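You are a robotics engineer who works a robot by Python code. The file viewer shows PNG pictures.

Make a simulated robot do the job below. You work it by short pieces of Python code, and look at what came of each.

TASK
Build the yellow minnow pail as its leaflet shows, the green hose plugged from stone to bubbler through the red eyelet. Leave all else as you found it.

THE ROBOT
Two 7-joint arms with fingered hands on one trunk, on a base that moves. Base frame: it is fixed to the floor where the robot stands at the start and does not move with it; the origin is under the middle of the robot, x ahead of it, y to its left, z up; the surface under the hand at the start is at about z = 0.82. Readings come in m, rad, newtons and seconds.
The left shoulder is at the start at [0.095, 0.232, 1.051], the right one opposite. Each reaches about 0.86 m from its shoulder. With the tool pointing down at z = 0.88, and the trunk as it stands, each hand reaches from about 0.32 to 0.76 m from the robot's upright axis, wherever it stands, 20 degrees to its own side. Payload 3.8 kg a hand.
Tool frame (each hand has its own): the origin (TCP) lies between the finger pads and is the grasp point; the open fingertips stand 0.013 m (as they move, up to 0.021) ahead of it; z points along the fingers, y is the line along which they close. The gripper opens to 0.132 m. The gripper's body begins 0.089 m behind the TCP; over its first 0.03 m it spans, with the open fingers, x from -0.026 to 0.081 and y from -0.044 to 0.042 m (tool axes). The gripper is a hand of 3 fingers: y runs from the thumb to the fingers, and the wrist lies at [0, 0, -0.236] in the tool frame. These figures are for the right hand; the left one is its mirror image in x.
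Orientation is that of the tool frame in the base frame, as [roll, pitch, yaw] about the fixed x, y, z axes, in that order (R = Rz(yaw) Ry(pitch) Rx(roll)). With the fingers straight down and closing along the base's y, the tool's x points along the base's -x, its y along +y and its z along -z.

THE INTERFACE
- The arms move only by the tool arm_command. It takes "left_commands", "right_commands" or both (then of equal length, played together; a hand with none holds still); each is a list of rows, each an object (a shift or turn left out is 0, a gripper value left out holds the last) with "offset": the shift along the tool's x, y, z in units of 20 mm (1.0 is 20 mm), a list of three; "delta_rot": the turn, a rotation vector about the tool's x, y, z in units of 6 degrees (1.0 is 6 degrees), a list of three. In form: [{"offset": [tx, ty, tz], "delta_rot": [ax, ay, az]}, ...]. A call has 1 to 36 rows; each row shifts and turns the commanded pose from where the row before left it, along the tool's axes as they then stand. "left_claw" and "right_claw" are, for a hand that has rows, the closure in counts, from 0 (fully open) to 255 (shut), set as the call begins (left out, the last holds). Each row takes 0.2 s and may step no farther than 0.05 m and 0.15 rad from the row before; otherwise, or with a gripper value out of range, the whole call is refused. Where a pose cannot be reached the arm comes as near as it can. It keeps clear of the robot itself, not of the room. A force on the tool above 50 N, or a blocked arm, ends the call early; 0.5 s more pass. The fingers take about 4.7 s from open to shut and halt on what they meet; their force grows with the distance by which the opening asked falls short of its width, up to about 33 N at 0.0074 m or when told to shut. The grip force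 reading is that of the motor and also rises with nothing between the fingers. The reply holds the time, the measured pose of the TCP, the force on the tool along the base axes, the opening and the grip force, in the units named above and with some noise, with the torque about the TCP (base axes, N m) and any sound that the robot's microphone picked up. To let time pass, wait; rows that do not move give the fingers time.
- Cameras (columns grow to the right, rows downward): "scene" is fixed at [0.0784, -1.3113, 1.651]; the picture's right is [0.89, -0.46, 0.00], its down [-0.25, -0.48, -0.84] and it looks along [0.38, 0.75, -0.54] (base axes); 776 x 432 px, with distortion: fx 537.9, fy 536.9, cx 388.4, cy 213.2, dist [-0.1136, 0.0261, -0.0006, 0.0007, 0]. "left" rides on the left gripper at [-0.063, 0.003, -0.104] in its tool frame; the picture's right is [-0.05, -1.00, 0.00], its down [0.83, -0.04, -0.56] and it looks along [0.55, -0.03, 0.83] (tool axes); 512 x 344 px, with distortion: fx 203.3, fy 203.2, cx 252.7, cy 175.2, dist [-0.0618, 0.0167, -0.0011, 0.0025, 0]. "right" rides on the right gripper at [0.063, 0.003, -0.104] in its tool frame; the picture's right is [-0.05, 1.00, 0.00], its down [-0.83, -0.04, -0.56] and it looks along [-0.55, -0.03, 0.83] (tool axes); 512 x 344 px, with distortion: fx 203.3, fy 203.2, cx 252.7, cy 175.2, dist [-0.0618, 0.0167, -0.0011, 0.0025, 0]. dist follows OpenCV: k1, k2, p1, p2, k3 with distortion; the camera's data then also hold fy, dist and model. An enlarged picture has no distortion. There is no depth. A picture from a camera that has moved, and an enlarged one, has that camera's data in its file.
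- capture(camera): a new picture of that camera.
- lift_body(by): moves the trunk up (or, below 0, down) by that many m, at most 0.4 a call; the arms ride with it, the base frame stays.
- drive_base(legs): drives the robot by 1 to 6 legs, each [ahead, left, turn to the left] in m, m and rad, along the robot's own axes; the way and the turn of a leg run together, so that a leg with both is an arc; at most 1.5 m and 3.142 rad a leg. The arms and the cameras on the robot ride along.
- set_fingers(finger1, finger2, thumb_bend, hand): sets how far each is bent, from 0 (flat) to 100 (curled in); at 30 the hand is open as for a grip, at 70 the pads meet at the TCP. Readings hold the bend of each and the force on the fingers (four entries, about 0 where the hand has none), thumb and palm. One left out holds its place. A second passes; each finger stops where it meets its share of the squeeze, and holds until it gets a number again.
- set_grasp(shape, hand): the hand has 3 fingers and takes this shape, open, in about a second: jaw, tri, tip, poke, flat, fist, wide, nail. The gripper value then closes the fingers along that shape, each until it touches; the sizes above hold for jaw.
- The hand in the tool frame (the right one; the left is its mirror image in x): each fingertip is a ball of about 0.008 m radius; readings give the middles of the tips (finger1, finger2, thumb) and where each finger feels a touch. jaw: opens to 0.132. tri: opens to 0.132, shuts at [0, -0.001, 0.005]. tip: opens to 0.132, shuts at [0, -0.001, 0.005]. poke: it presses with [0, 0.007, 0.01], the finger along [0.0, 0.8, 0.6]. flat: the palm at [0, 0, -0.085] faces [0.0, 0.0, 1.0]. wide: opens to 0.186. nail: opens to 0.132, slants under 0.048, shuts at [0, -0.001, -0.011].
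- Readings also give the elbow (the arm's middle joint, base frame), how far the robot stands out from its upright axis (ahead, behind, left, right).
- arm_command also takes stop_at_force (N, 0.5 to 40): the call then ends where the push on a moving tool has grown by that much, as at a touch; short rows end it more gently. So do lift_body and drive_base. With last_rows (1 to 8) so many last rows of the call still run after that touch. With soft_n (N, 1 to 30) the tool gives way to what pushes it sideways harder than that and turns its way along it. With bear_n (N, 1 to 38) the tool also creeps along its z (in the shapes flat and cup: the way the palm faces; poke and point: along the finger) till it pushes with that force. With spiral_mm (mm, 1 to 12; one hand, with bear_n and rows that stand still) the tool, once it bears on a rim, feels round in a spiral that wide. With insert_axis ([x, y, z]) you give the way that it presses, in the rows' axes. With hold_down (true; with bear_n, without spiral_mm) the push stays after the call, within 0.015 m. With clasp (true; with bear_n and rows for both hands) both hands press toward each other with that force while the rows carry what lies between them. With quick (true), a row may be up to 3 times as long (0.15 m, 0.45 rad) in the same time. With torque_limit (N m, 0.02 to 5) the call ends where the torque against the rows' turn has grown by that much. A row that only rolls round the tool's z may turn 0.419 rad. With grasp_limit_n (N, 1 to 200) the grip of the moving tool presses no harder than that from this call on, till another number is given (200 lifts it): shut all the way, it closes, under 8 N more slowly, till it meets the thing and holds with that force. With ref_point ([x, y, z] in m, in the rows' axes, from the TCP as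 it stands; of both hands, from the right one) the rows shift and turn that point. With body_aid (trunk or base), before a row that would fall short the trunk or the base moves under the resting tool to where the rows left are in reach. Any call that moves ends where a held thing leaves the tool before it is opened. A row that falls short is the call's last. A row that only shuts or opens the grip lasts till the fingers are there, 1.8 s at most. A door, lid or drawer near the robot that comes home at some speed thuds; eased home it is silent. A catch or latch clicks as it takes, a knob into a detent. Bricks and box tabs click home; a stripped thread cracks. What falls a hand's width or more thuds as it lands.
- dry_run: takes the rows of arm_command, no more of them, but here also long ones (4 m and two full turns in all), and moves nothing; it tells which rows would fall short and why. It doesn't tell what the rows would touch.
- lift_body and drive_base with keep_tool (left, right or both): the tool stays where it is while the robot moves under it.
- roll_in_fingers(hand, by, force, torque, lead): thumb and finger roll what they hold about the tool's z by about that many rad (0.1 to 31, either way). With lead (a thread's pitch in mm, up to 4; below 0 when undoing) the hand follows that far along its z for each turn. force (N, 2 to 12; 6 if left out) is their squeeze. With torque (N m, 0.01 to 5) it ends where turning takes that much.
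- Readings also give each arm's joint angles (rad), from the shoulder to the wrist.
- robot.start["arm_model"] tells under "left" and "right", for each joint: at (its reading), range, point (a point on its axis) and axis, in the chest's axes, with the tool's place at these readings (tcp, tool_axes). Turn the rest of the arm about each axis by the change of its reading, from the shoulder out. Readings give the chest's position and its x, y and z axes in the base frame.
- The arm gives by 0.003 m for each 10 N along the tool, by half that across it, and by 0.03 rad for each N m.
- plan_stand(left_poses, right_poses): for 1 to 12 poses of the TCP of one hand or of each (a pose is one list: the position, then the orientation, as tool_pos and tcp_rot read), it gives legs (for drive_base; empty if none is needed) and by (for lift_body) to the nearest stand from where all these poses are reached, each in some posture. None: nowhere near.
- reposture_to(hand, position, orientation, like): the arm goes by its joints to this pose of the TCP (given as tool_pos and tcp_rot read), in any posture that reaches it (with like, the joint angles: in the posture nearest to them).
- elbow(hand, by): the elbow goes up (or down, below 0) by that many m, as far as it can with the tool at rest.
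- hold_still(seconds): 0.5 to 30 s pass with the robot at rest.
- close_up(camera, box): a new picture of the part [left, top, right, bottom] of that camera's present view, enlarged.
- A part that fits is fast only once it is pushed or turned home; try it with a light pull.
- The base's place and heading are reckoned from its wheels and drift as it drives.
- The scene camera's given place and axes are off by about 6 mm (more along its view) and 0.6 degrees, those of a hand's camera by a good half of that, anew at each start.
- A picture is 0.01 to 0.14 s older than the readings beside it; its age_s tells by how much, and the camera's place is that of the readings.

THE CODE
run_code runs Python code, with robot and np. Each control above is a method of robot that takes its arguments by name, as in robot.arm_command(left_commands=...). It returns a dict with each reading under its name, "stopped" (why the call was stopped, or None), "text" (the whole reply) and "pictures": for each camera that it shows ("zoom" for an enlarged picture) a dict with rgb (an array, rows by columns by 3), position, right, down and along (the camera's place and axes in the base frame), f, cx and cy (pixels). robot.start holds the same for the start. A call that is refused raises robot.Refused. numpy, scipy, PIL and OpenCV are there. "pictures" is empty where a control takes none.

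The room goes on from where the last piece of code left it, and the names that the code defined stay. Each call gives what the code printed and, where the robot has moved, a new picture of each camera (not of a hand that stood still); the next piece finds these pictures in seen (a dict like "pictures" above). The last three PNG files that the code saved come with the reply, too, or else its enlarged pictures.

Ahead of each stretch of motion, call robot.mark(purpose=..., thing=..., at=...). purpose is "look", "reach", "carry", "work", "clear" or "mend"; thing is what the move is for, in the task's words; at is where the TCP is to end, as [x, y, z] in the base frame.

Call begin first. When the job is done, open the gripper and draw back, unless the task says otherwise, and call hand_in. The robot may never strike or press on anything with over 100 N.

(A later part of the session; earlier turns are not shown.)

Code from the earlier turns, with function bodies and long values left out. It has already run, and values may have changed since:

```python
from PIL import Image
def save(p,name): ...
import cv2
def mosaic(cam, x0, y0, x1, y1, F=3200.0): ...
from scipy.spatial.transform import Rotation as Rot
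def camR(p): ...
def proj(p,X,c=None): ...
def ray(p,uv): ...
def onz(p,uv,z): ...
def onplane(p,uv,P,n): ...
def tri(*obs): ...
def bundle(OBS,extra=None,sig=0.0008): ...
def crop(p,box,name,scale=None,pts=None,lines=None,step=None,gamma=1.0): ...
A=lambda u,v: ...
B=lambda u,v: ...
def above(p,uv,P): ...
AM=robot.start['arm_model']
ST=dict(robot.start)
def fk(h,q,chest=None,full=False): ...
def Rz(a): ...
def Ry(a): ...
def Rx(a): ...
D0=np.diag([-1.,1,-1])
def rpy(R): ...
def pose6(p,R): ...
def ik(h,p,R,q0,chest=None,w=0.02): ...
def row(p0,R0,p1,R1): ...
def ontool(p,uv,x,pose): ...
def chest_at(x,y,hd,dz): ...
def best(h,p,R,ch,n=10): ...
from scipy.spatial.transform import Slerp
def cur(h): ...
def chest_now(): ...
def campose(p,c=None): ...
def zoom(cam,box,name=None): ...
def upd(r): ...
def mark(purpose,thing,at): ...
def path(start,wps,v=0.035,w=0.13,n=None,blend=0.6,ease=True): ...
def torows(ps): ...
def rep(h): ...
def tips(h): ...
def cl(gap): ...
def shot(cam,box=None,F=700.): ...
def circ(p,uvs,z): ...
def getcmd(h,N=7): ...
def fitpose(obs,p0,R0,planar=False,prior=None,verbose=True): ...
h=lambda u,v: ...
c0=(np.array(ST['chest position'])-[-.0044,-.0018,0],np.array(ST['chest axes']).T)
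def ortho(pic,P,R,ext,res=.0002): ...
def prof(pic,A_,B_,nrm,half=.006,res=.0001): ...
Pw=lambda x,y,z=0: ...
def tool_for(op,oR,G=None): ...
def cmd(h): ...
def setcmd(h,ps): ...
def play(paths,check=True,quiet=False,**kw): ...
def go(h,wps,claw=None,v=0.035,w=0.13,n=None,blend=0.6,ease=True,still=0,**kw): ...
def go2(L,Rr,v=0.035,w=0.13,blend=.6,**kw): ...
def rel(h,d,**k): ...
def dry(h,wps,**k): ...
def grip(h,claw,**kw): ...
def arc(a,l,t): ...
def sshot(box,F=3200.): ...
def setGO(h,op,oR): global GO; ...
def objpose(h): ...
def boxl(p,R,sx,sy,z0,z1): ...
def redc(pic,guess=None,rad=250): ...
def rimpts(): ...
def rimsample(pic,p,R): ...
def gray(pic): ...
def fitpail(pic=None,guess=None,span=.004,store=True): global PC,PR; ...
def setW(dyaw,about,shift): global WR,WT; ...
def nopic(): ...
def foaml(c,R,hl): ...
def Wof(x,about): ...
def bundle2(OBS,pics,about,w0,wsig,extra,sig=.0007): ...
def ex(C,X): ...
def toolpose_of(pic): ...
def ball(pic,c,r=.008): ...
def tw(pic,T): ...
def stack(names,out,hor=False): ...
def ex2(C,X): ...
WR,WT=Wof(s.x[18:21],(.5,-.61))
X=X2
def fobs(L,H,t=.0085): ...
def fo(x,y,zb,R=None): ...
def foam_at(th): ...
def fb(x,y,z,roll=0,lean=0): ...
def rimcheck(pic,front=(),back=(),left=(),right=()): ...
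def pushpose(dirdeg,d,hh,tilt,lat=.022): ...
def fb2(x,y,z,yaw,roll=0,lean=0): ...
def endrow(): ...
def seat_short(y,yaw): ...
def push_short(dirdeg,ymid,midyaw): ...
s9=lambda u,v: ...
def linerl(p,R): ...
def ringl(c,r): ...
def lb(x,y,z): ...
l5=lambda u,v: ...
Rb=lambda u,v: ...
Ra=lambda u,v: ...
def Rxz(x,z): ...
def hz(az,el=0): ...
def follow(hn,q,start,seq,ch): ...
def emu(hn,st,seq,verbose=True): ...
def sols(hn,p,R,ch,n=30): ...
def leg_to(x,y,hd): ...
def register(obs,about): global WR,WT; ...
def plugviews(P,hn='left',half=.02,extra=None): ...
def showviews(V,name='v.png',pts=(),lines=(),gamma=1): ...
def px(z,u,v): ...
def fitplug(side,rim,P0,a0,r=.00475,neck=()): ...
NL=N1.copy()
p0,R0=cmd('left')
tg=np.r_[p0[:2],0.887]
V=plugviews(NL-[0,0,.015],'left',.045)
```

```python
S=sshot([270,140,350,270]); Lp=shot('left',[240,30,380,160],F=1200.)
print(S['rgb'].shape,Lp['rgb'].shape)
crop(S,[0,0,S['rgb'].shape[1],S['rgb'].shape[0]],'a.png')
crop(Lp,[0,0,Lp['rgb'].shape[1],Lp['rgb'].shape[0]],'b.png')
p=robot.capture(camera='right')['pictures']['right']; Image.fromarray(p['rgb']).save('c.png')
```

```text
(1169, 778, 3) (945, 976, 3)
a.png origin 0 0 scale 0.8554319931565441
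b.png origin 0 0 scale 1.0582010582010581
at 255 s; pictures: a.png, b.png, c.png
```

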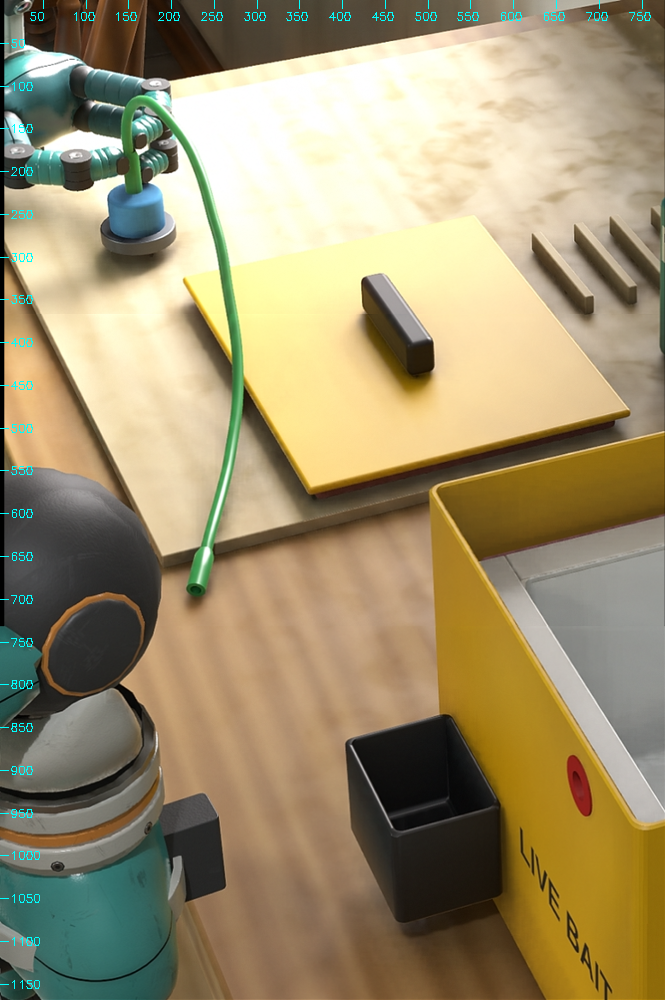

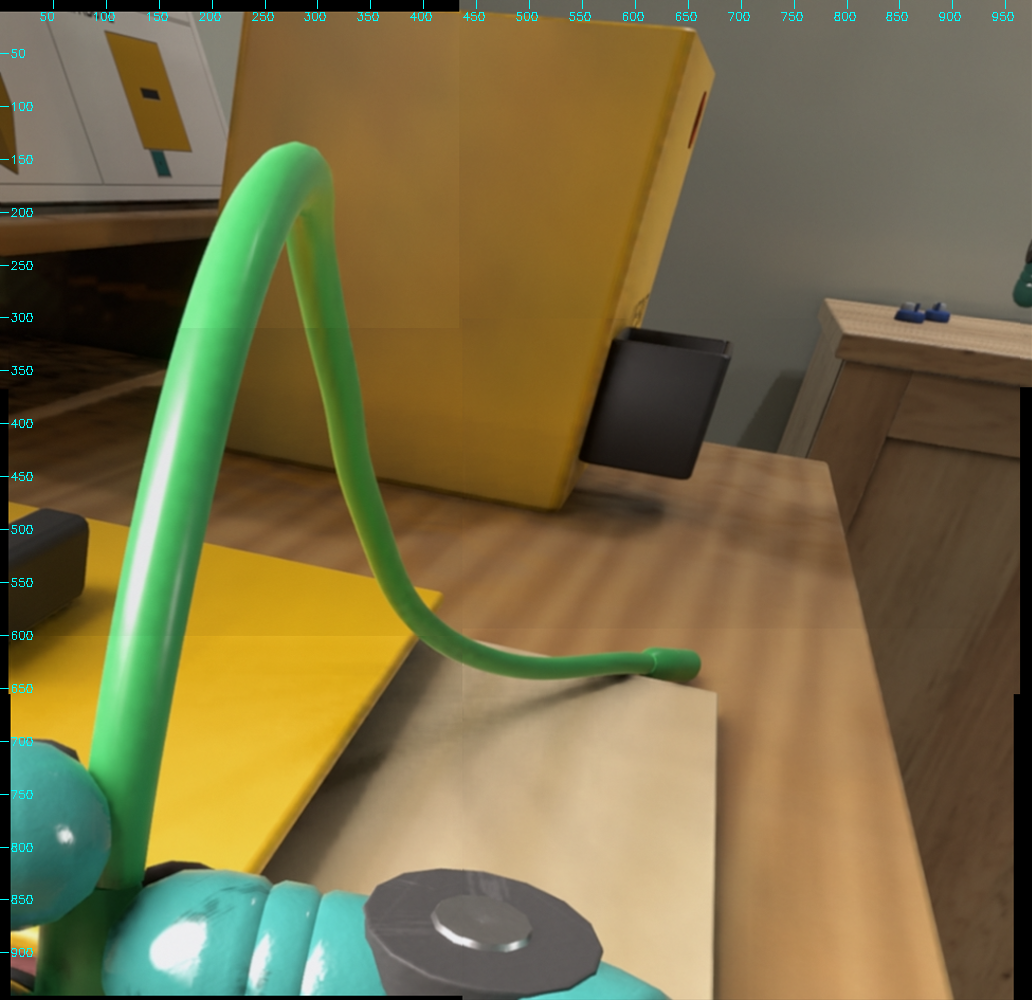

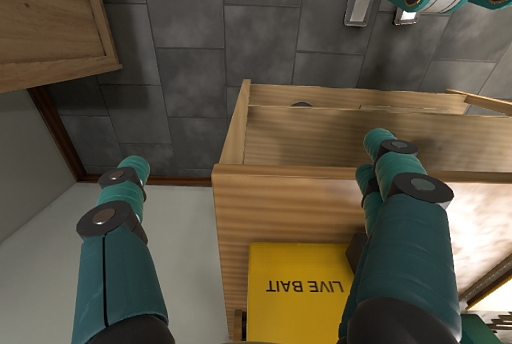

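```python
sc=0.8554319931565441
pts=[(196,588),(205,550),(212,528),(220,500),(228,465),(234,430),(237,395),(237,360)]
zs=[.831,.832,.831,.831,.832,.834,.838,.844]
H=np.array([onz(S,np.array(p)/sc,z) for p,z in zip(pts,zs)]); print(H); print(np.r_[0,np.cumsum(np.linalg.norm(np.diff(H,axis=0),axis=1))], np.degrees(np.arctan2(*np.diff(H,axis=0)[:,1::-1].T)))
sl=1.0582010582010581
print(tri((S,np.array((205,550))/sc),(Lp,np.array((655,662))/sl)))
print({k:v for k,v in X.items()})
print(AM['right']['range']); print(AM['left']['range'])
print(ST['robot x, y, heading'],WT,np.degrees(rpy(WR)))
print(chest_now(), c0)
print({k:ST[k] for k in ST if 'elbow' in k or 'stand' in k or 'trunk' in k})
```

```text
[[ 0.3847 -0.2705  0.831 ]
 [ 0.3992 -0.2445  0.832 ]
 [ 0.4092 -0.2273  0.831 ]
 [ 0.4214 -0.2063  0.831 ]
 [ 0.4358 -0.1801  0.832 ]
 [ 0.4494 -0.1539  0.834 ]
 [ 0.461  -0.1288  0.838 ]
 [ 0.4706 -0.1051  0.844 ]]
[0.     0.0298 0.0497 0.074  0.1039 0.1335 0.1614 0.1877] [60.9446 59.6657 59.7853 61.1827 62.7156 65.0864 67.9641]
(array([ 0.3986, -0.2433,  0.831 ]), [0.0009, 0.0009])
{'TFL': array([0.3763, 0.2913, 0.8198]), 'TFR': array([ 0.2858, -0.721 ,  0.8198]), 'bn': array([ 0.7062, -0.2141,  0.9387]), 'eye': array([ 0.4086, -0.6219,  0.9743]), 'fBR': array([0.6695, 0.0003, 0.8465]), 'fFL': array([0.5171, 0.2261, 0.8464]), 'fFR': array([0.5026, 0.0107, 0.8465]), 'h1': array([0.5957, 0.1417, 0.8464]), 'h2': array([0.5921, 0.086 , 0.8464]), 'hR': array([ 0.4094, -0.2152,  0.8353]), 'kIL': array([ 0.4229, -0.4693,  0.889 ]), 'kIR': array([ 0.4159, -0.5338,  0.8921]), 'kOL': array([ 0.3762, -0.4646,  0.8896]), 'kOR': array([ 0.3703, -0.5298,  0.8909]), 'l1c': array([ 0.8018, -0.0368,  0.9404]), 'l1d': array([ 0.7845, -0.0357,  0.9404]), 'l2c': array([ 0.8514, -0.0402,  0.9404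]), 'l2d': array([ 0.834 , -0.0395,  0.9404]), 'lBL': array([ 0.6552, -0.017 ,  0.8412]), 'lBR': array([ 0.6389, -0.246 ,  0.8412]), 'lFL': array([ 0.476 , -0.0067,  0.8413]), 'lFR': array([ 0.4612, -0.2345,  0.8413]), 'linBL': array([0.8751, 0.2009, 0.9445]), 'linBR': array([ 0.8609, -0.0094,  0.9446]), 'linFL': array([0.7148, 0.2103, 0.9447]), 'pBL': array([ 0.5973, -0.4647,  0.995 ]), 'pFL': array([ 0.4263, -0.449 ,  0.9949]), 'pFR': array([ 0.407 , -0.6741,  0.995 ]), 'pbFR': array([ 0.4058, -0.673 ,  0.8226]), 's1a': array([ 0.6939, -0.1581,  0.9404]), 's1b': array([ 0.677 , -0.1567,  0.9403]), 's2a': array([ 0.7434, -0.1616,  0.9404]), 's2b': array([ 0.7266, -0.1604,  0.9404]), 's2c': array([ 0.752 , -0.0343,  0.9404]), 's2d': array([ 0.7351, -0.033 ,  0.9404]), 'sn': array([0.4719, 0.0573, 0.8706]), 'tFL': array([0.4129, 0.2417, 0.828 ]), 'tFR': array([ 0.38  , -0.2362,  0.8279])}
[[-1.15192, 2.96706], [-0.40143, 2.56563], [-2.56563, 2.56563], [0.03491, 2.51327], [-2.86234, 2.86234], [-2.00713, 2.00713], [-3.00197, 3.00197]]
[[-1.15192, 2.96706], [-0.40143, 2.56563], [-2.56563, 2.56563], [0.03491, 2.51327], [-2.86234, 2.86234], [-2.00713, 2.00713], [-3.00197, 3.00197]]
[0.0065, -0.1478, -0.002] [-0.0013  0.0003  0.    ] [0.     0.     0.0228]
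(array([-0.0026, -0.1485,  1.1748]), array([[ 0.9828,  0.005 ,  0.1843],
       [-0.0049,  1.    , -0.0009],
       [-0.1843,  0.    ,  0.9829]])) (array([-0.0002,  0.0017,  1.1727]), array([[ 0.9824, -0.0001,  0.1867],
       [ 0.0001,  1.    , -0.0001],
       [-0.1867,  0.0001,  0.9824]]))
{'left_elbow': [0.1056, 0.211, 0.8789], 'right_elbow': [-0.0758, -0.7006, 1.1345], 'trunk travel left (down, up)': [-0.469, 0.013], 'stands out': [0.516, 0.28, 0.473, 0.614]}
at 255 s; pictures: none, as the robot has not moved
```

```python
SP=np.array([0.4516,0.029,0.861])
p0,R0=cmd('left'); pd=p0+[-.02,-.03,0]; pd[2]=.8795
for yaw in [35,50,70]:
    Rg=Rz(yaw)@D0
    back=pd-R0[:,2]*.045+[0,0,.03]
    Rm=Slerp([0,1],Rot.from_matrix([R0,Rg]))([.5]).as_matrix()[0]
    print(yaw,np.degrees(Rot.from_matrix(R0.T@Rg).magnitude()),Rm.round(2).T.tolist())
    dry('left',[(pd,R0),(back,R0),(SP+[-.02,.06,.13],Rm),(SP+[0,0,.11],Rg),(SP+[0,0,-.002],Rg)],v=.05,w=.15)
G=np.array([.412,-.222,.826])
for yaw in [60,45]:
    Rg=Rz(yaw)@D0
    for mid in [(.27,-.45,.95),(.30,-.45,1.03)]:
        print(yaw,mid); dry('right',[(mid,Rz(yaw/2)@D0),(G+[0,0,.08],Rg),(G,Rg)],v=.05,w=.15)
    for m,q,e in sols('right',G+[0,0,.06],Rg,chest_now())[:3]: print(round(m,2),q.round(2),e.round(2))
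```

```text
35 127.47696219450843 [[-0.77, -0.07, -0.64], [0.26, 0.87, -0.41], [0.58, -0.48, -0.65]]
21 rows: every row is in reach
50 136.98206878672946 [[-0.76, -0.21, -0.61], [0.14, 0.87, -0.47], [0.63, -0.44, -0.63]]
22 rows: every row is in reach
70 150.33050432766274 [[-0.72, -0.39, -0.58], [-0.01, 0.84, -0.55], [0.7, -0.39, -0.6]]
24 rows: every row is in reach
60 (0.27, -0.45, 0.95)
14 rows: every row is in reach
60 (0.3, -0.45, 1.03)
14 rows: right hand would fall short: row 10, 11, 12, 13, 14 (row 10: joint 1, 2 at its end (1 is at the shoulder); short by 0.048 m and 0.087 rad; another posture of the arm reaches the last pose; with body_aid the robot looks for a place from which the rows are in reach)
0.63 [ 1.94  0.77 -1.86  1.89  1.72 -1.03 -1.21] [ 0.34 -0.47  1.27]
0.62 [ 1.61  0.8  -1.45  1.89 -1.63  1.37  1.95] [ 0.34 -0.51  1.18]
0.48 [ 1.45  0.77 -1.26  1.89  1.42 -1.53 -1.21] [ 0.33 -0.51  1.14]
45 (0.27, -0.45, 0.95)
14 rows: every row is in reach
45 (0.3, -0.45, 1.03)
14 rows: right hand would fall short: row 10, 11, 12, 13, 14 (row 10: joint 1, 2 at its end (1 is at the shoulder); short by 0.049 m and 0.07 rad; another posture of the arm reaches the last pose; with body_aid the robot looks for a place from which the rows are in reach)
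0.62 [ 1.86  0.79 -1.77  1.89  1.67 -1.11 -0.94] [ 0.34 -0.48  1.25]
0.62 [ 1.63  0.8  -1.47  1.89 -1.62  1.35  2.21] [ 0.34 -0.5   1.19]
0.62 [ 1.7   0.81 -1.57  1.89  1.57 -1.27 -0.93] [ 0.34 -0.5   1.21]
at 255 s; pictures: scene
```

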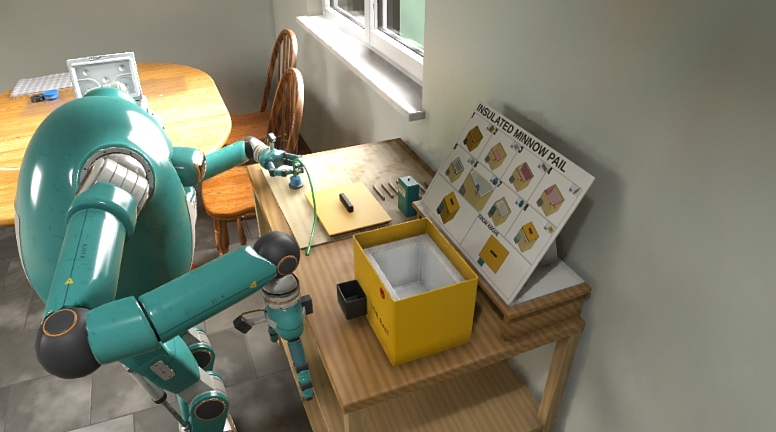

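```python
Lf=zoom('left',[0,0,512,344]); Lf['W']=(WR.copy(),WT.copy())
def undist(uv):
    K=np.array([[203.3,0,252.7],[0,203.2,175.2],[0,0,1]]); n=cv2.undistortPoints(np.array([[uv]],float),K,np.array([-0.0618,0.0167,-0.0011,0.0025,0]))[0,0]; return n*Lf['f']+[Lf['cx'],Lf['cy']]
pc,Rc=cur('left')
for nm,a,b in [('thDIP',(77,156),(314,170)),('thPIP',(18,151),(384,211)),('f1DIP',(156,85),(195,145)),('f1PIP',(78,70),(119,172))]:
    P,e=tri((S,np.array(a)/sc),(Lf,undist(b))); print(nm,((P-pc)@Rc).round(4),e)
mark('carry','air stone',pd)
r=go('left',[(pd+[0,0,.006],None),(pd+[0,0,-.0008],None)],v=.007,still=2)
S=sshot([270,140,350,270]); crop(S,[0,0,S['rgb'].shape[1],800],'a.png',scale=1.25)
```

```text
thDIP [-0.0106 -0.0314 -0.0151] [0.0002, 0.0002]
thPIP [-0.0108 -0.0515 -0.0437] [0.0002, 0.0002]
f1DIP [-0.0283  0.0281 -0.0207] [0.0061, 0.0061]
f1PIP [-0.0364  0.0194 -0.0707] [0.007, 0.007]
left t 257.1 p [0.4551 0.0237 0.8805] x [-0.039 -0.016 -0.999] z [ 0.339 -0.941  0.001] F [-0.5, 0.3, -0.4] T [0.01, -0.02, 0.0] gap 0.0007 gf 9.8 ff [0.3, 4.4, 0.0, 0.2, 9.2, 0.1] 
   q [0.264, 0.321, 0.227, 1.573, -1.304, 1.363, -2.962] bend [76.0, 74.0, 89.0] tips [[-0.0121, 0.0048, -0.0111], [0.0119, 0.0084, -0.0109], [0.0003, -0.012, -0.0115]]
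  > left_touch: [[-0.0062, -0.0002, -0.0086], [0.0133, 0.0022, -0.0075], [-0.0008, -0.0058, -0.0069]]
  > left joints allow a turn about the tool's z of: [0.0, -6.283]
a.png origin 0 0 scale 1.25
at 257 s; pictures: scene, left, a.png
```

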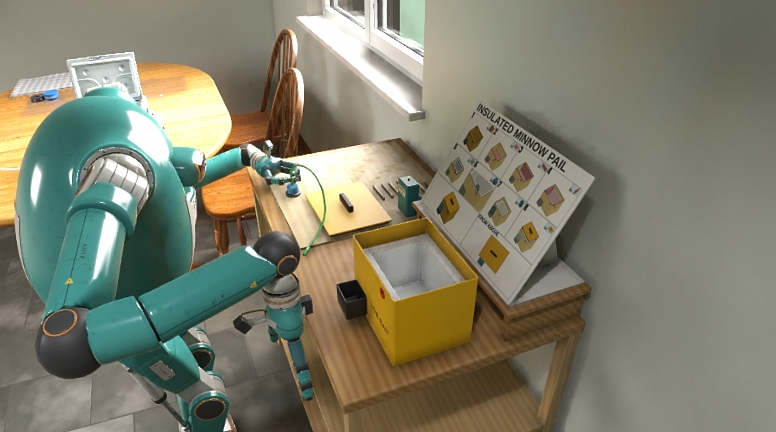

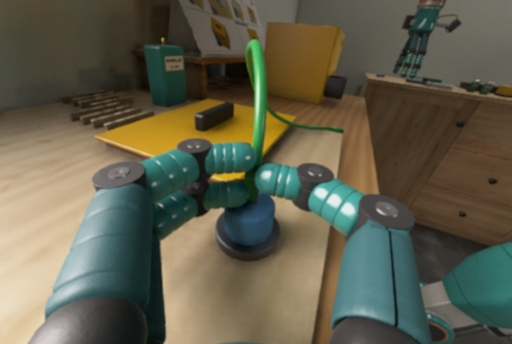

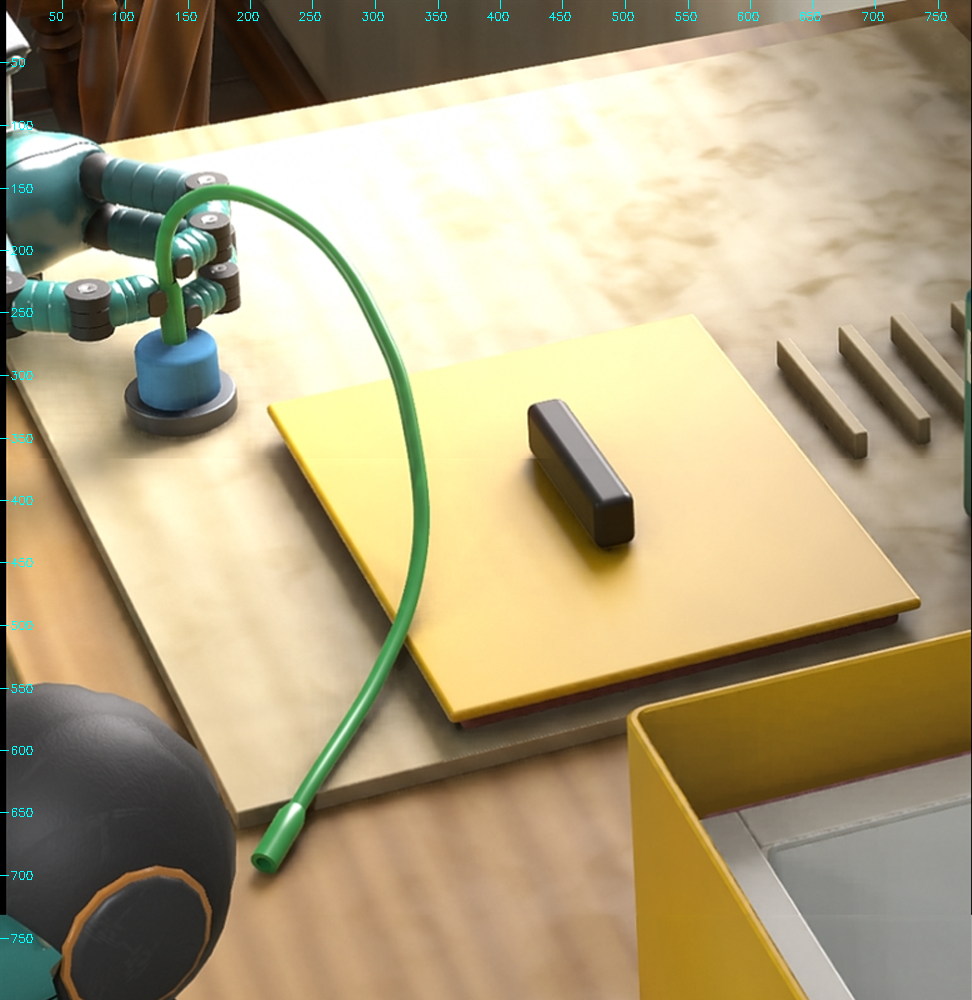

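```python
r=rel('left',[0,0,-.002],n=2,ease=False,still=1)
pc,Rc=cur('left')
mark('clear','green hose plug',pc)
r=upd(robot.set_grasp(shape='jaw',hand='left')); rep('left')
V=plugviews(SP,'left',.04); showviews(V,'v.png',pts=[SP],lines=[SP+.016*np.c_[np.cos(np.linspace(0,6.29,40)),np.sin(np.linspace(0,6.29,40)),np.zeros(40)]],gamma=.8)
```

```text
left t 258.3 p [0.455  0.0236 0.8801] x [-0.037 -0.016 -0.999] z [ 0.337 -0.941  0.003] F [-0.2, 0.2, 5.8] T [0.02, 0.0, 0.01] gap 0.0007 gf 10.1 ff [0.5, 4.5, 0.0, 0.0, 9.3, 0.1] 
   q [0.264, 0.321, 0.227, 1.569, -1.302, 1.363, -2.965] bend [76.0, 74.0, 89.0] tips [[-0.0121, 0.0048, -0.0111], [0.0119, 0.0084, -0.0109], [0.0003, -0.012, -0.0115]]
  > left_touch: [[-0.0064, 0.0, -0.009], [0.0135, 0.0021, -0.0069], [-0.0015, -0.0065, -0.0075]]
  > left joints allow a turn about the tool's z of: [0.0, -6.283]
left t 259.2 p [0.4546 0.0233 0.8777] x [-0.04  -0.015 -0.999] z [ 0.338 -0.941  0.001] F [0.4, 0.4, 0.1] T [0.01, -0.01, 0.03] gap 0.1232 gf 0.1 ff [0.1, 0.0, 0.0, 0.0, 0.1, 0.0] 
   q [0.26, 0.319, 0.227, 1.566, -1.304, 1.363, -2.971] bend [33.0, 31.0, 33.0] tips [[-0.012, 0.0693, 0.0074], [0.0119, 0.0721, 0.0058], [0.0, -0.071, 0.0055]]
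at 259 s; pictures: scene, left, v.png
```

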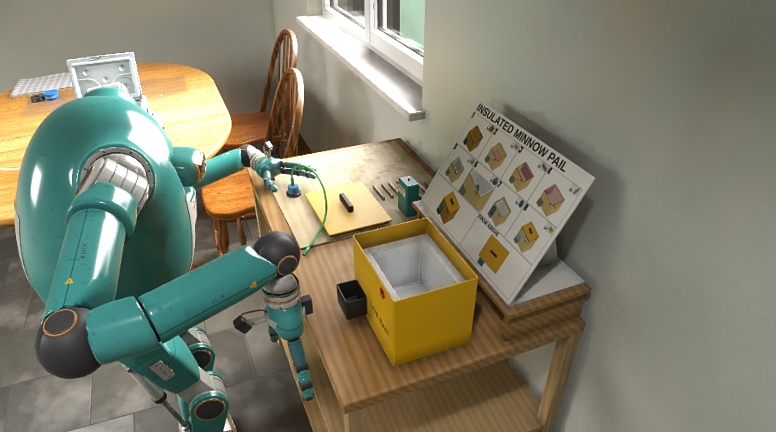

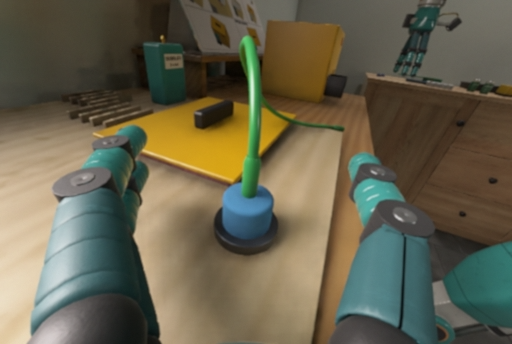

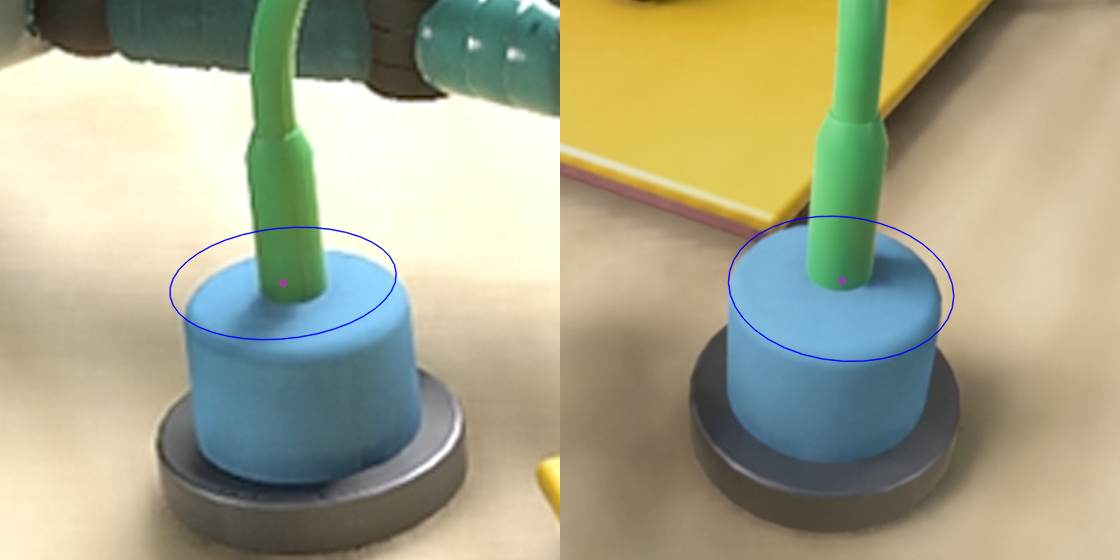

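```python
P,e=tri(px(V[0],293,285),px(V[1],838,268)); print(P,e); SP=np.r_[P[:2],.861]
S=sshot([270,140,350,270])
def greenmask(rgb):
    a=rgb.astype(int); return (a[...,1]-a[...,0]>22)&(a[...,1]-a[...,2]>28)
m=greenmask(S['rgb'])
for v in range(500,700,15):
    u=np.nonzero(m[v,195:360])[0]
    if len(u): print(v,195+u.mean().round(1),len(u),onz(S,(195+u.mean(),v),.832))
def tiltR(yaw,tilt=0,lean=0): return Rz(yaw)@Rx(lean)@Ry(-tilt)@D0
print(tiltR(0,6).round(2))
RgL=Ry(-6)@Rz(-40)@D0; print(RgL.round(2))
pgL=np.r_[SP[:2],.8505]-RgL@[0,.0011,.005]; print(pgL)
p0,R0=cmd('left')
dry('left',[(pgL+[0,0,.018],RgL),(pgL,RgL)],v=.012,w=.13)
```

```text
[0.4527 0.0271 0.8614] [0.0002, 0.0002]
500 325.0 13 [ 0.4718 -0.16    0.832 ]
515 318.0 15 [ 0.4645 -0.1698  0.832 ]
530 311.0 15 [ 0.4573 -0.1795  0.832 ]
545 303.0 15 [ 0.4498 -0.1888  0.832 ]
560 294.5 16 [ 0.4423 -0.1979  0.832 ]
575 285.5 16 [ 0.4346 -0.2068  0.832 ]
590 275.5 16 [ 0.4266 -0.2153  0.832 ]
605 265.5 16 [ 0.4188 -0.2237  0.832 ]
620 255.5 16 [ 0.411  -0.2321  0.832 ]
635 245.5 16 [ 0.4034 -0.2403  0.832 ]
650 233.4 17 [ 0.395 -0.248  0.832]
665 226.0 27 [ 0.3886 -0.2565  0.832 ]
680 216.5 26 [ 0.3814 -0.2645  0.832 ]
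695 212.0 15 [ 0.3762 -0.2734  0.832 ]
[[-0.99  0.    0.1 ]
 [ 0.    1.    0.  ]
 [-0.1   0.   -0.99]]
[[-0.76  0.64  0.1 ]
 [ 0.64  0.77  0.  ]
 [-0.08  0.07 -0.99]]
[0.4515 0.0263 0.8554]
16 rows: every row is in reach
at 259 s; pictures: scene, left, 992_zoom.png, 993_zoom.png, 994_zoom.png
```

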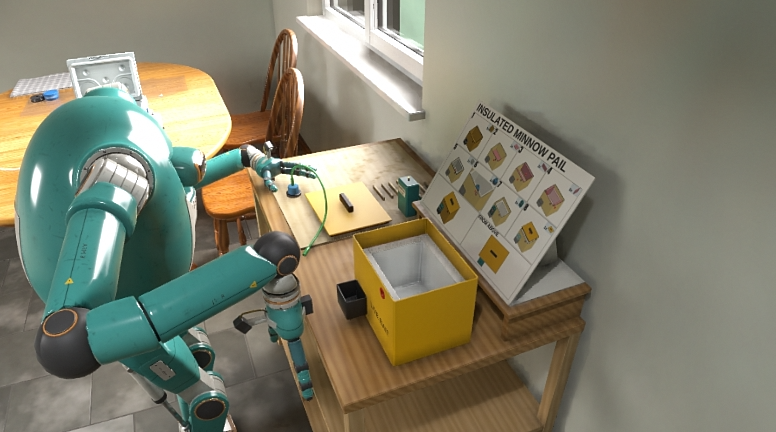

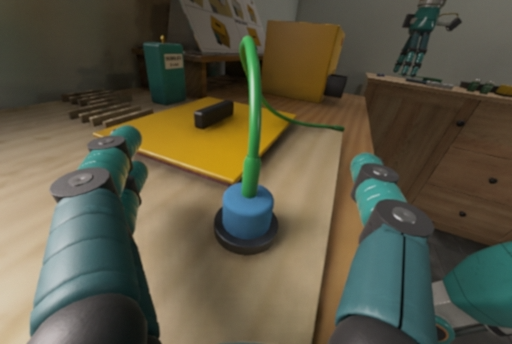

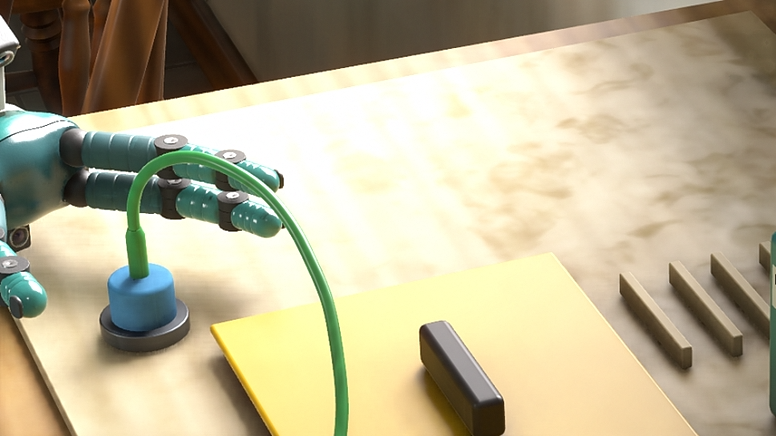

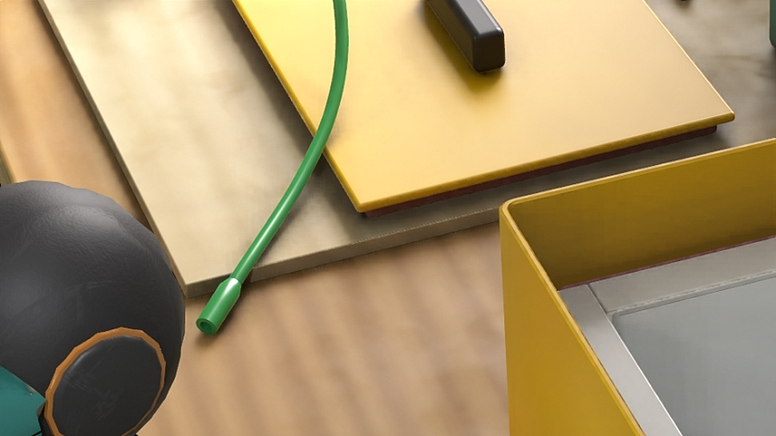

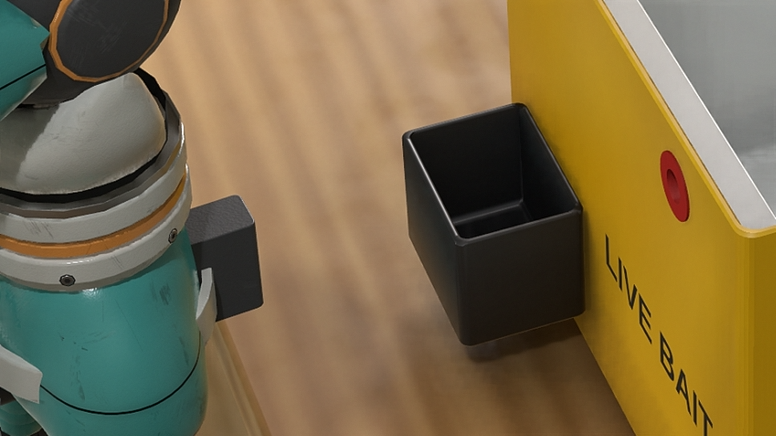

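```python
G=np.array([.4305,-.2115,.8375])
def leanR(az,el,lean):
    x=hz(az,el); R=Rxz(x,[0,0,-1]); z=R[:,2]*np.cos(np.radians(lean))-R[:,1]*np.sin(np.radians(lean)); return Rxz(x,z)
RgR=leanR(225,8,10); print(RgR.round(2))
pgR=G+RgR[:,2]*.0055
Lw=[(pgL+[0,0,.02],RgL),(pgL+[0,0,.001],RgL)]
Rw=[((.26,-.45,.93),Rz(22)@D0),(pgR-RgR[:,2]*.06+[-.01,-.01,0],RgR),(pgR-RgR[:,2]*.022,RgR)]
dry('right',Rw+[(pgR,RgR)],v=.035)
mark('reach','air stone and the green hose',pgL)
r=upd(robot.set_grasp(shape='nail',hand='right'))
pl=path(cmd('left'),Lw,.008,.13,22); pr=path(cmd('right'),Rw,.035,.13,22)
r=play({'left':pl,'right':pr},left_claw=cl(.055),right_claw=cl(.019))
V=plugviews(G,'right',.06,extra='left'); showviews(V,'v.png',pts=[G],gamma=.8)
```

```text
[[-0.72 -0.68  0.12]
 [-0.69  0.71 -0.12]
 [-0.   -0.17 -0.98]]
18 rows: right hand would fall short: row 11, 12, 13, 14, 15, 16, 17, 18 (row 11: joint 1, 2 at its end (1 is at the shoulder); short by 0.007 m and 0.017 rad; another posture of the arm reaches the last pose; with body_aid the robot looks for a place from which the rows are in reach)
Traceback (most recent call last):
  File "code116", line 12, in <module>
    r=play({'left':pl,'right':pr},left_claw=cl(.055),right_claw=cl(.019))
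  File "code30", line 16, in play
    if 'fall short' in tx: raise RuntimeError(tx)
                           ^^^^^^^^^^^^^^^^^^^^^^
RuntimeError: right hand would fall short: row 14, 15, 16, 17, 18, 19, 20, 21, 22 (row 14: joint 1, 2 at its end (1 is at the shoulder); short by 0.006 m and 0.017 rad; another posture of the arm reaches the last pose; with body_aid the robot looks for a place from which the rows are in reach)
left fingertips at the last pose, as now bent (base frame): [[0.509, 0.075, 0.857], [0.49, 0.09, 0.855], [0.405, -0.031, 0.848]]
right fingertips at the last pose, as now bent (base frame): [[0.372, -0.166, 0.836], [0.389, -0.149, 0.836], [0.481, -0.264, 0.863]]
at 260 s; pictures: scene
```

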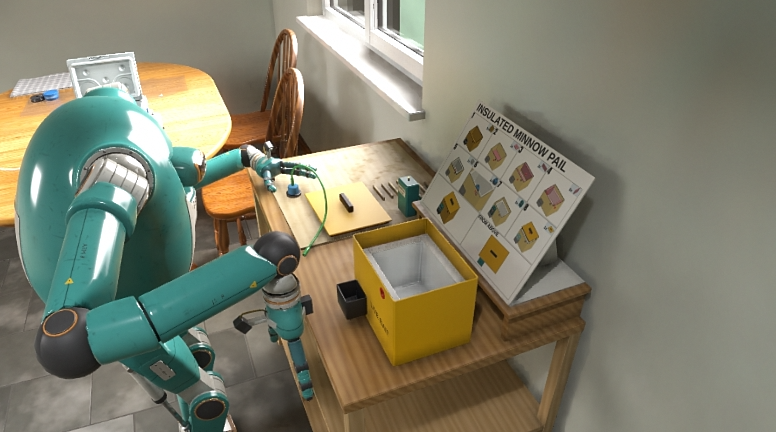

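```python
def leanR(az,el,lean):
    x=hz(az,el); z0=hz(az,el+90); y0=np.cross(z0,x); z=z0*np.cos(np.radians(lean))-y0*np.sin(np.radians(lean)); return Rxz(x,z)
RgR=leanR(225,8,10); print(RgR.round(2))
pgR=G+RgR[:,2]*.0055
for mid,Rm in [((.30,-.47,.89),Rz(15)@D0),((.30,-.47,.89),leanR(195,0,-10)),((.30,-.45,.90),leanR(200,-10,-10)),((.29,-.45,.92),leanR(200,-15,-15)),((.30,-.55,.90),leanR(190,-10,0))]:
    Rw=[(mid,Rm),(pgR-RgR[:,2]*.05+[-.01,-.01,0],RgR),(pgR-RgR[:,2]*.022,RgR)]
    pr=path(cmd('right'),Rw,.035,.13,22)+[(pgR,RgR),(pgR+[0,0,.1],RgR),(pgR+[0,0,.22],leanR(200,0,0))]
    print(mid,robot.dry_run(right_commands=torows(pr))['text'].split('\n')[0][:200])
```

```text
[[-0.7  -0.68  0.22]
 [-0.7   0.71 -0.03]
 [-0.14 -0.17 -0.98]]
(0.3, -0.47, 0.89) every row is in reach
(0.3, -0.47, 0.89) every row is in reach
(0.3, -0.45, 0.9) every row is in reach
(0.29, -0.45, 0.92) every row is in reach
(0.3, -0.55, 0.9) every row is in reach
at 260 s; pictures: scene
```

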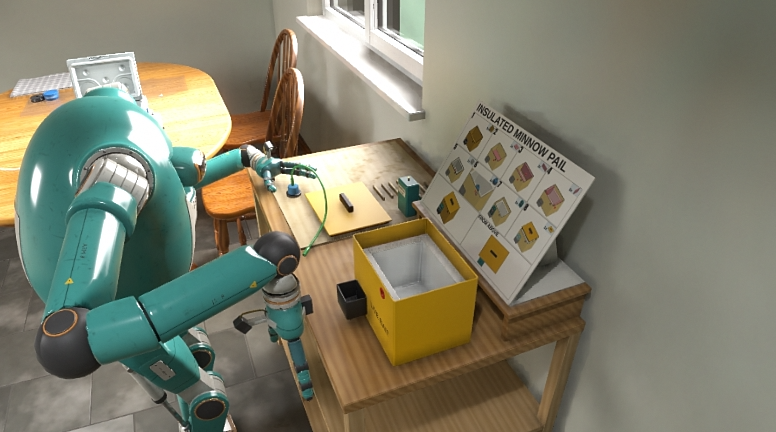

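```python
Rw=[((.30,-.47,.89),leanR(195,0,-8)),(pgR-RgR[:,2]*.05+[-.01,-.01,0],RgR),(pgR-RgR[:,2]*.024,RgR)]
pl=path(cmd('left'),Lw,.008,.13,22); pr=path(cmd('right'),Rw,.03,.13,22)
r=play({'left':pl,'right':pr},left_claw=cl(.055),right_claw=cl(.019))
V=plugviews(G,'right',.06,extra='left'); showviews(V,'v.png',pts=[G],gamma=.8)
```

```text
left t 265.1 p [0.4514 0.027  0.8586] x [-0.762  0.643 -0.081] z [ 0.105 -0.001 -0.995] F [-0.1, 0.0, 0.6] T [-0.03, -0.01, 0.05] gap 0.0544 gf 0.0 ff [0.0, 0.1, 0.0, 0.1, 0.0, 0.0] 
   q [0.962, 0.819, -0.731, 1.923, -2.08, 1.772, -1.213] bend [53.0, 54.0, 54.0] tips [[-0.0119, 0.0349, 0.0054], [0.012, 0.035, 0.0051], [-0.0001, -0.0364, 0.0035]]
  > left joints allow a turn about the tool's z of: [1.92, -4.363]
  > right joints allow a turn about the tool's z of: [4.189, -2.269]
right t 265.1 p [ 0.4266 -0.2109  0.8566] x [-0.704 -0.696 -0.139] z [ 0.217 -0.025 -0.976] F [-0.3, -0.4, -0.6] T [0.02, 0.0, 0.08] gap 0.0183 gf 0.0 ff [0.0, 0.1, 0.1, 0.0, 0.0, 0.1] 
   q [1.204, 0.635, -1.07, 1.958, 0.981, -1.716, -0.913] bend [70.0, 70.0, 54.0] tips [[0.0126, 0.018, -0.0112], [-0.0124, 0.0168, -0.0112], [0.0001, -0.0177, -0.0123]]
  > left joints allow a turn about the tool's z of: [1.92, -4.363]
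  > right joints allow a turn about the tool's z of: [4.189, -2.269]
Traceback (most recent call last):
  File "code118", line 4, in <module>
    V=plugviews(G,'right',.06,extra='left'); showviews(V,'v.png',pts=[G],gamma=.8)
  File "code99", line 15, in plugviews
    z=zoom(cam,[u-w/2,v-h_/2,u+w/2,v+h_/2]); z['W']=(WR.copy(),WT.copy()); c=proj(z,P); hp=int(half/q[2]*z['f'])
  File "code13", line 15, in zoom
    p=robot.close_up(camera=cam,box=[int(round(v)) for v in box])['pictures']['zoom']; p['cam']=cam
      ~~~~~~~~~~~~~~^^^^^^^^^^^^^^^^^^^^^^^^^^^^^^^^^^^^^^^^^^^^^
Refused: -60 is not a number from 0 to 512
at 265 s; pictures: scene, right, left, 1011_zoom.png, 1012_zoom.png, 1013_zoom.png
```

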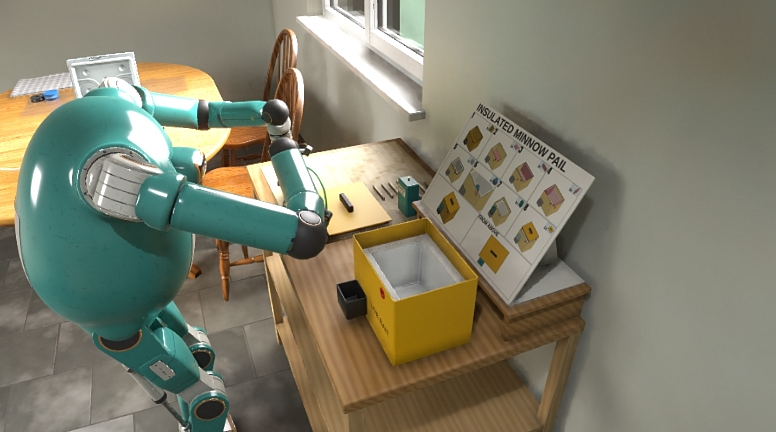

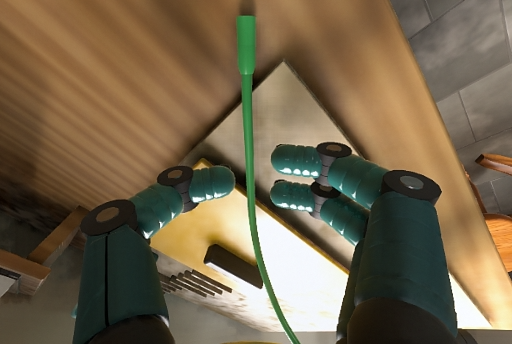

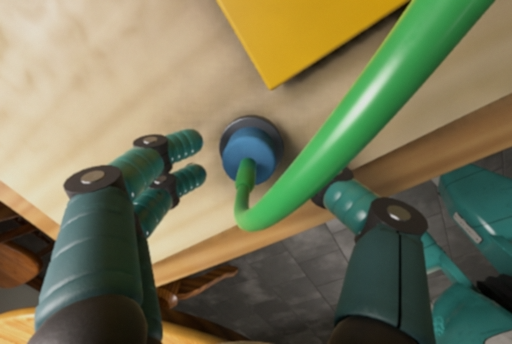

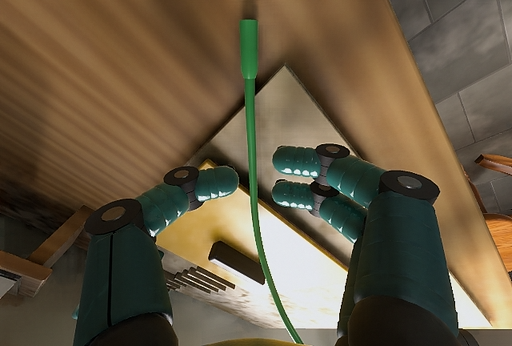

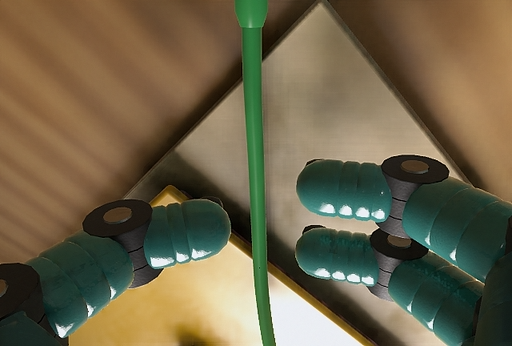

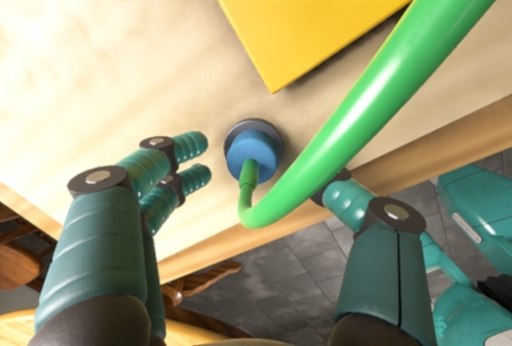

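```python
Rp=shot('right',[170,0,340,230],F=1000.)
mr=greenmask(Rp['rgb']); 
a=Rp['rgb'].astype(int); mr=(a[...,1]-a[...,0]>22)&(a[...,1]-a[...,2]>25)
sv=np.arange(500,690,3); su=np.array([195+np.nonzero(m[v,195:360])[0].mean() for v in sv])
pc,Rc=cur('right')
rows=np.nonzero(mr.sum(1)>20)[0]; print(rows[0],rows[-1])
HP=[]
for v in range(rows[0]+30,rows[-1]-10,70):
    u=np.nonzero(mr[v])[0]; uc=(u[0]+u[-1])/2
    best=min((tri((Rp,(uc,v)),(S,(a_,b_)))[::-1] for a_,b_ in zip(su,sv)),key=lambda t:t[0][0])
    o,d1=ray(Rp,(u[0]-.5,v)); o,d2=ray(Rp,(u[-1]+.5,v)); ang=np.arccos(d1@d2)
    P=best[1]; HP.append(P); print(v,P,((P-pc)@Rc).round(4),best[0][0],'diam',(2*np.linalg.norm(P-o)*np.sin(ang/2)*1e3).round(2))
crop(Rp,[0,0,Rp['rgb'].shape[1],Rp['rgb'].shape[0]],'a.png',pts=[X['lFR'],X['tFR'],G])
```

```text
93 1277
123 [ 0.3792 -0.2611  0.8254] [0.0726 0.0014 0.0215] 0.0008 diam 9.39
193 [ 0.3826 -0.2573  0.8252] [0.0676 0.0018 0.0223] 0.0001 diam 9.55
263 [ 0.3871 -0.2533  0.8271] [0.0614 0.0013 0.0213] 0.0002 diam 9.36
333 [ 0.3917 -0.249   0.8276] [0.0551 0.0012 0.0217] 0.0001 diam 9.6
403 [ 0.3963 -0.2446  0.8308] [0.0483 0.0007 0.0195] 0.0002 diam 5.77
473 [ 0.4024 -0.2397  0.8302] [0.0408 0.0002 0.0212] 0.0002 diam 5.71
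543 [ 0.4081 -0.2344  0.8312] [ 0.0329 -0.0001  0.0213] 0.0001 diam 5.81
613 [ 0.4143 -0.2286  0.8319] [ 0.0244 -0.0002  0.0218] 0.0001 diam 5.8
683 [ 0.4212 -0.2223  0.8333] [ 0.0149 -0.0005  0.0218] 0.0002 diam 5.78
753 [ 0.4286 -0.2152  0.8343] [ 0.0047 -0.0006  0.0223] 0.0002 diam 5.77
823 [ 0.436  -0.208   0.8358] [-0.0057 -0.0008  0.0222] 0.0003 diam 5.72
893 [ 0.4446 -0.2     0.8376] [-0.0176 -0.0011  0.0221] 0.0002 diam 5.83
963 [ 0.452  -0.1975  0.8462] [-0.0258 -0.0058  0.0153] 0.0001 diam 14.97
1033 [ 0.4561 -0.2033  0.8615] [-0.0268 -0.0153  0.0015] 0.0001 diam 34.23
1103 [ 0.4558 -0.2098  0.8722] [-0.0235 -0.0216 -0.0089] 0.0044 diam 47.52
1173 [ 0.4926 -0.1033  0.8027] [-0.114   0.0417  0.0642] 0.0094 diam 94.55
1243 [ 0.4676 -0.1725  0.8579] [-0.0558 -0.0004  0.0066] 0.0142 diam 4.91
a.png origin 0 0 scale 0.777000777000777
at 265 s; pictures: a.png
```

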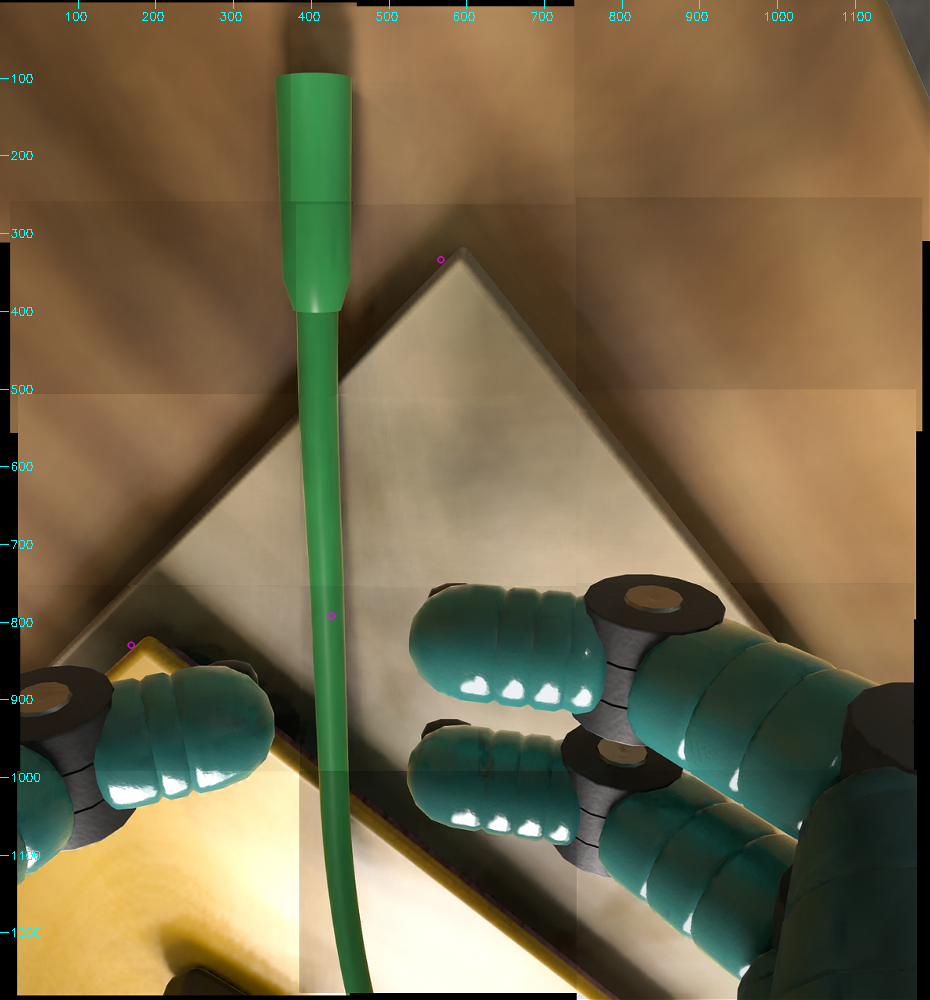

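```python
pR,RR_=cmd('right'); pL,RL_=cmd('left')
tR=pR+RR_@[-.001,-.0005,.0272]; tL=pL+[0,0,-.003]
mark('reach','green hose and air stone',tR)
r=play({'left':path((pL,RL_),[(tL,None)],n=7),'right':path((pR,RR_),[(tR,None)],n=7)},stop_at_force=3)
Rp=shot('right',[170,0,340,230],F=1000.); crop(Rp,[0,0,Rp['rgb'].shape[1],Rp['rgb'].shape[0]],'a.png',scale=.6)
```

```text
left t 266.8 p [0.4505 0.0277 0.8555] x [-0.76   0.645 -0.081] z [ 0.105 -0.001 -0.995] F [-0.2, -0.2, 0.2] T [0.01, 0.05, 0.02] gap 0.0544 gf 0.1 ff [0.1, 0.0, 0.0, 0.0, 0.0, 0.1] 
   q [0.995, 0.848, -0.792, 1.915, -2.051, 1.717, -1.194] bend [53.0, 54.0, 54.0] tips [[-0.0119, 0.0349, 0.0054], [0.012, 0.035, 0.0051], [-0.0001, -0.0364, 0.0035]]
  > right_touch: [[0.0159, 0.0209, -0.0044], -, -]
  > left joints allow a turn about the tool's z of: [1.92, -4.363]
  > right joints allow a turn about the tool's z of: [4.363, -2.269]
right t 266.8 p [ 0.4322 -0.21    0.8302] x [-0.697 -0.703 -0.139] z [ 0.217 -0.022 -0.976] F [-0.1, 0.1, 0.7] T [0.02, 0.0, 0.02] gap 0.0183 gf 0.1 ff [0.5, 0.0, 0.0, 0.1, 0.0, 0.0] 
   q [1.173, 0.623, -1.105, 1.904, 0.934, -1.656, -0.948] bend [70.0, 70.0, 54.0] tips [[0.0126, 0.018, -0.0112], [-0.0124, 0.0168, -0.0112], [0.0001, -0.0177, -0.0123]]
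  > right_touch: [[0.0159, 0.0209, -0.0044], -, -]
  > left joints allow a turn about the tool's z of: [1.92, -4.363]
  > right joints allow a turn about the tool's z of: [4.363, -2.269]
a.png origin 0 0 scale 0.6
at 267 s; pictures: scene, right, a.png
```

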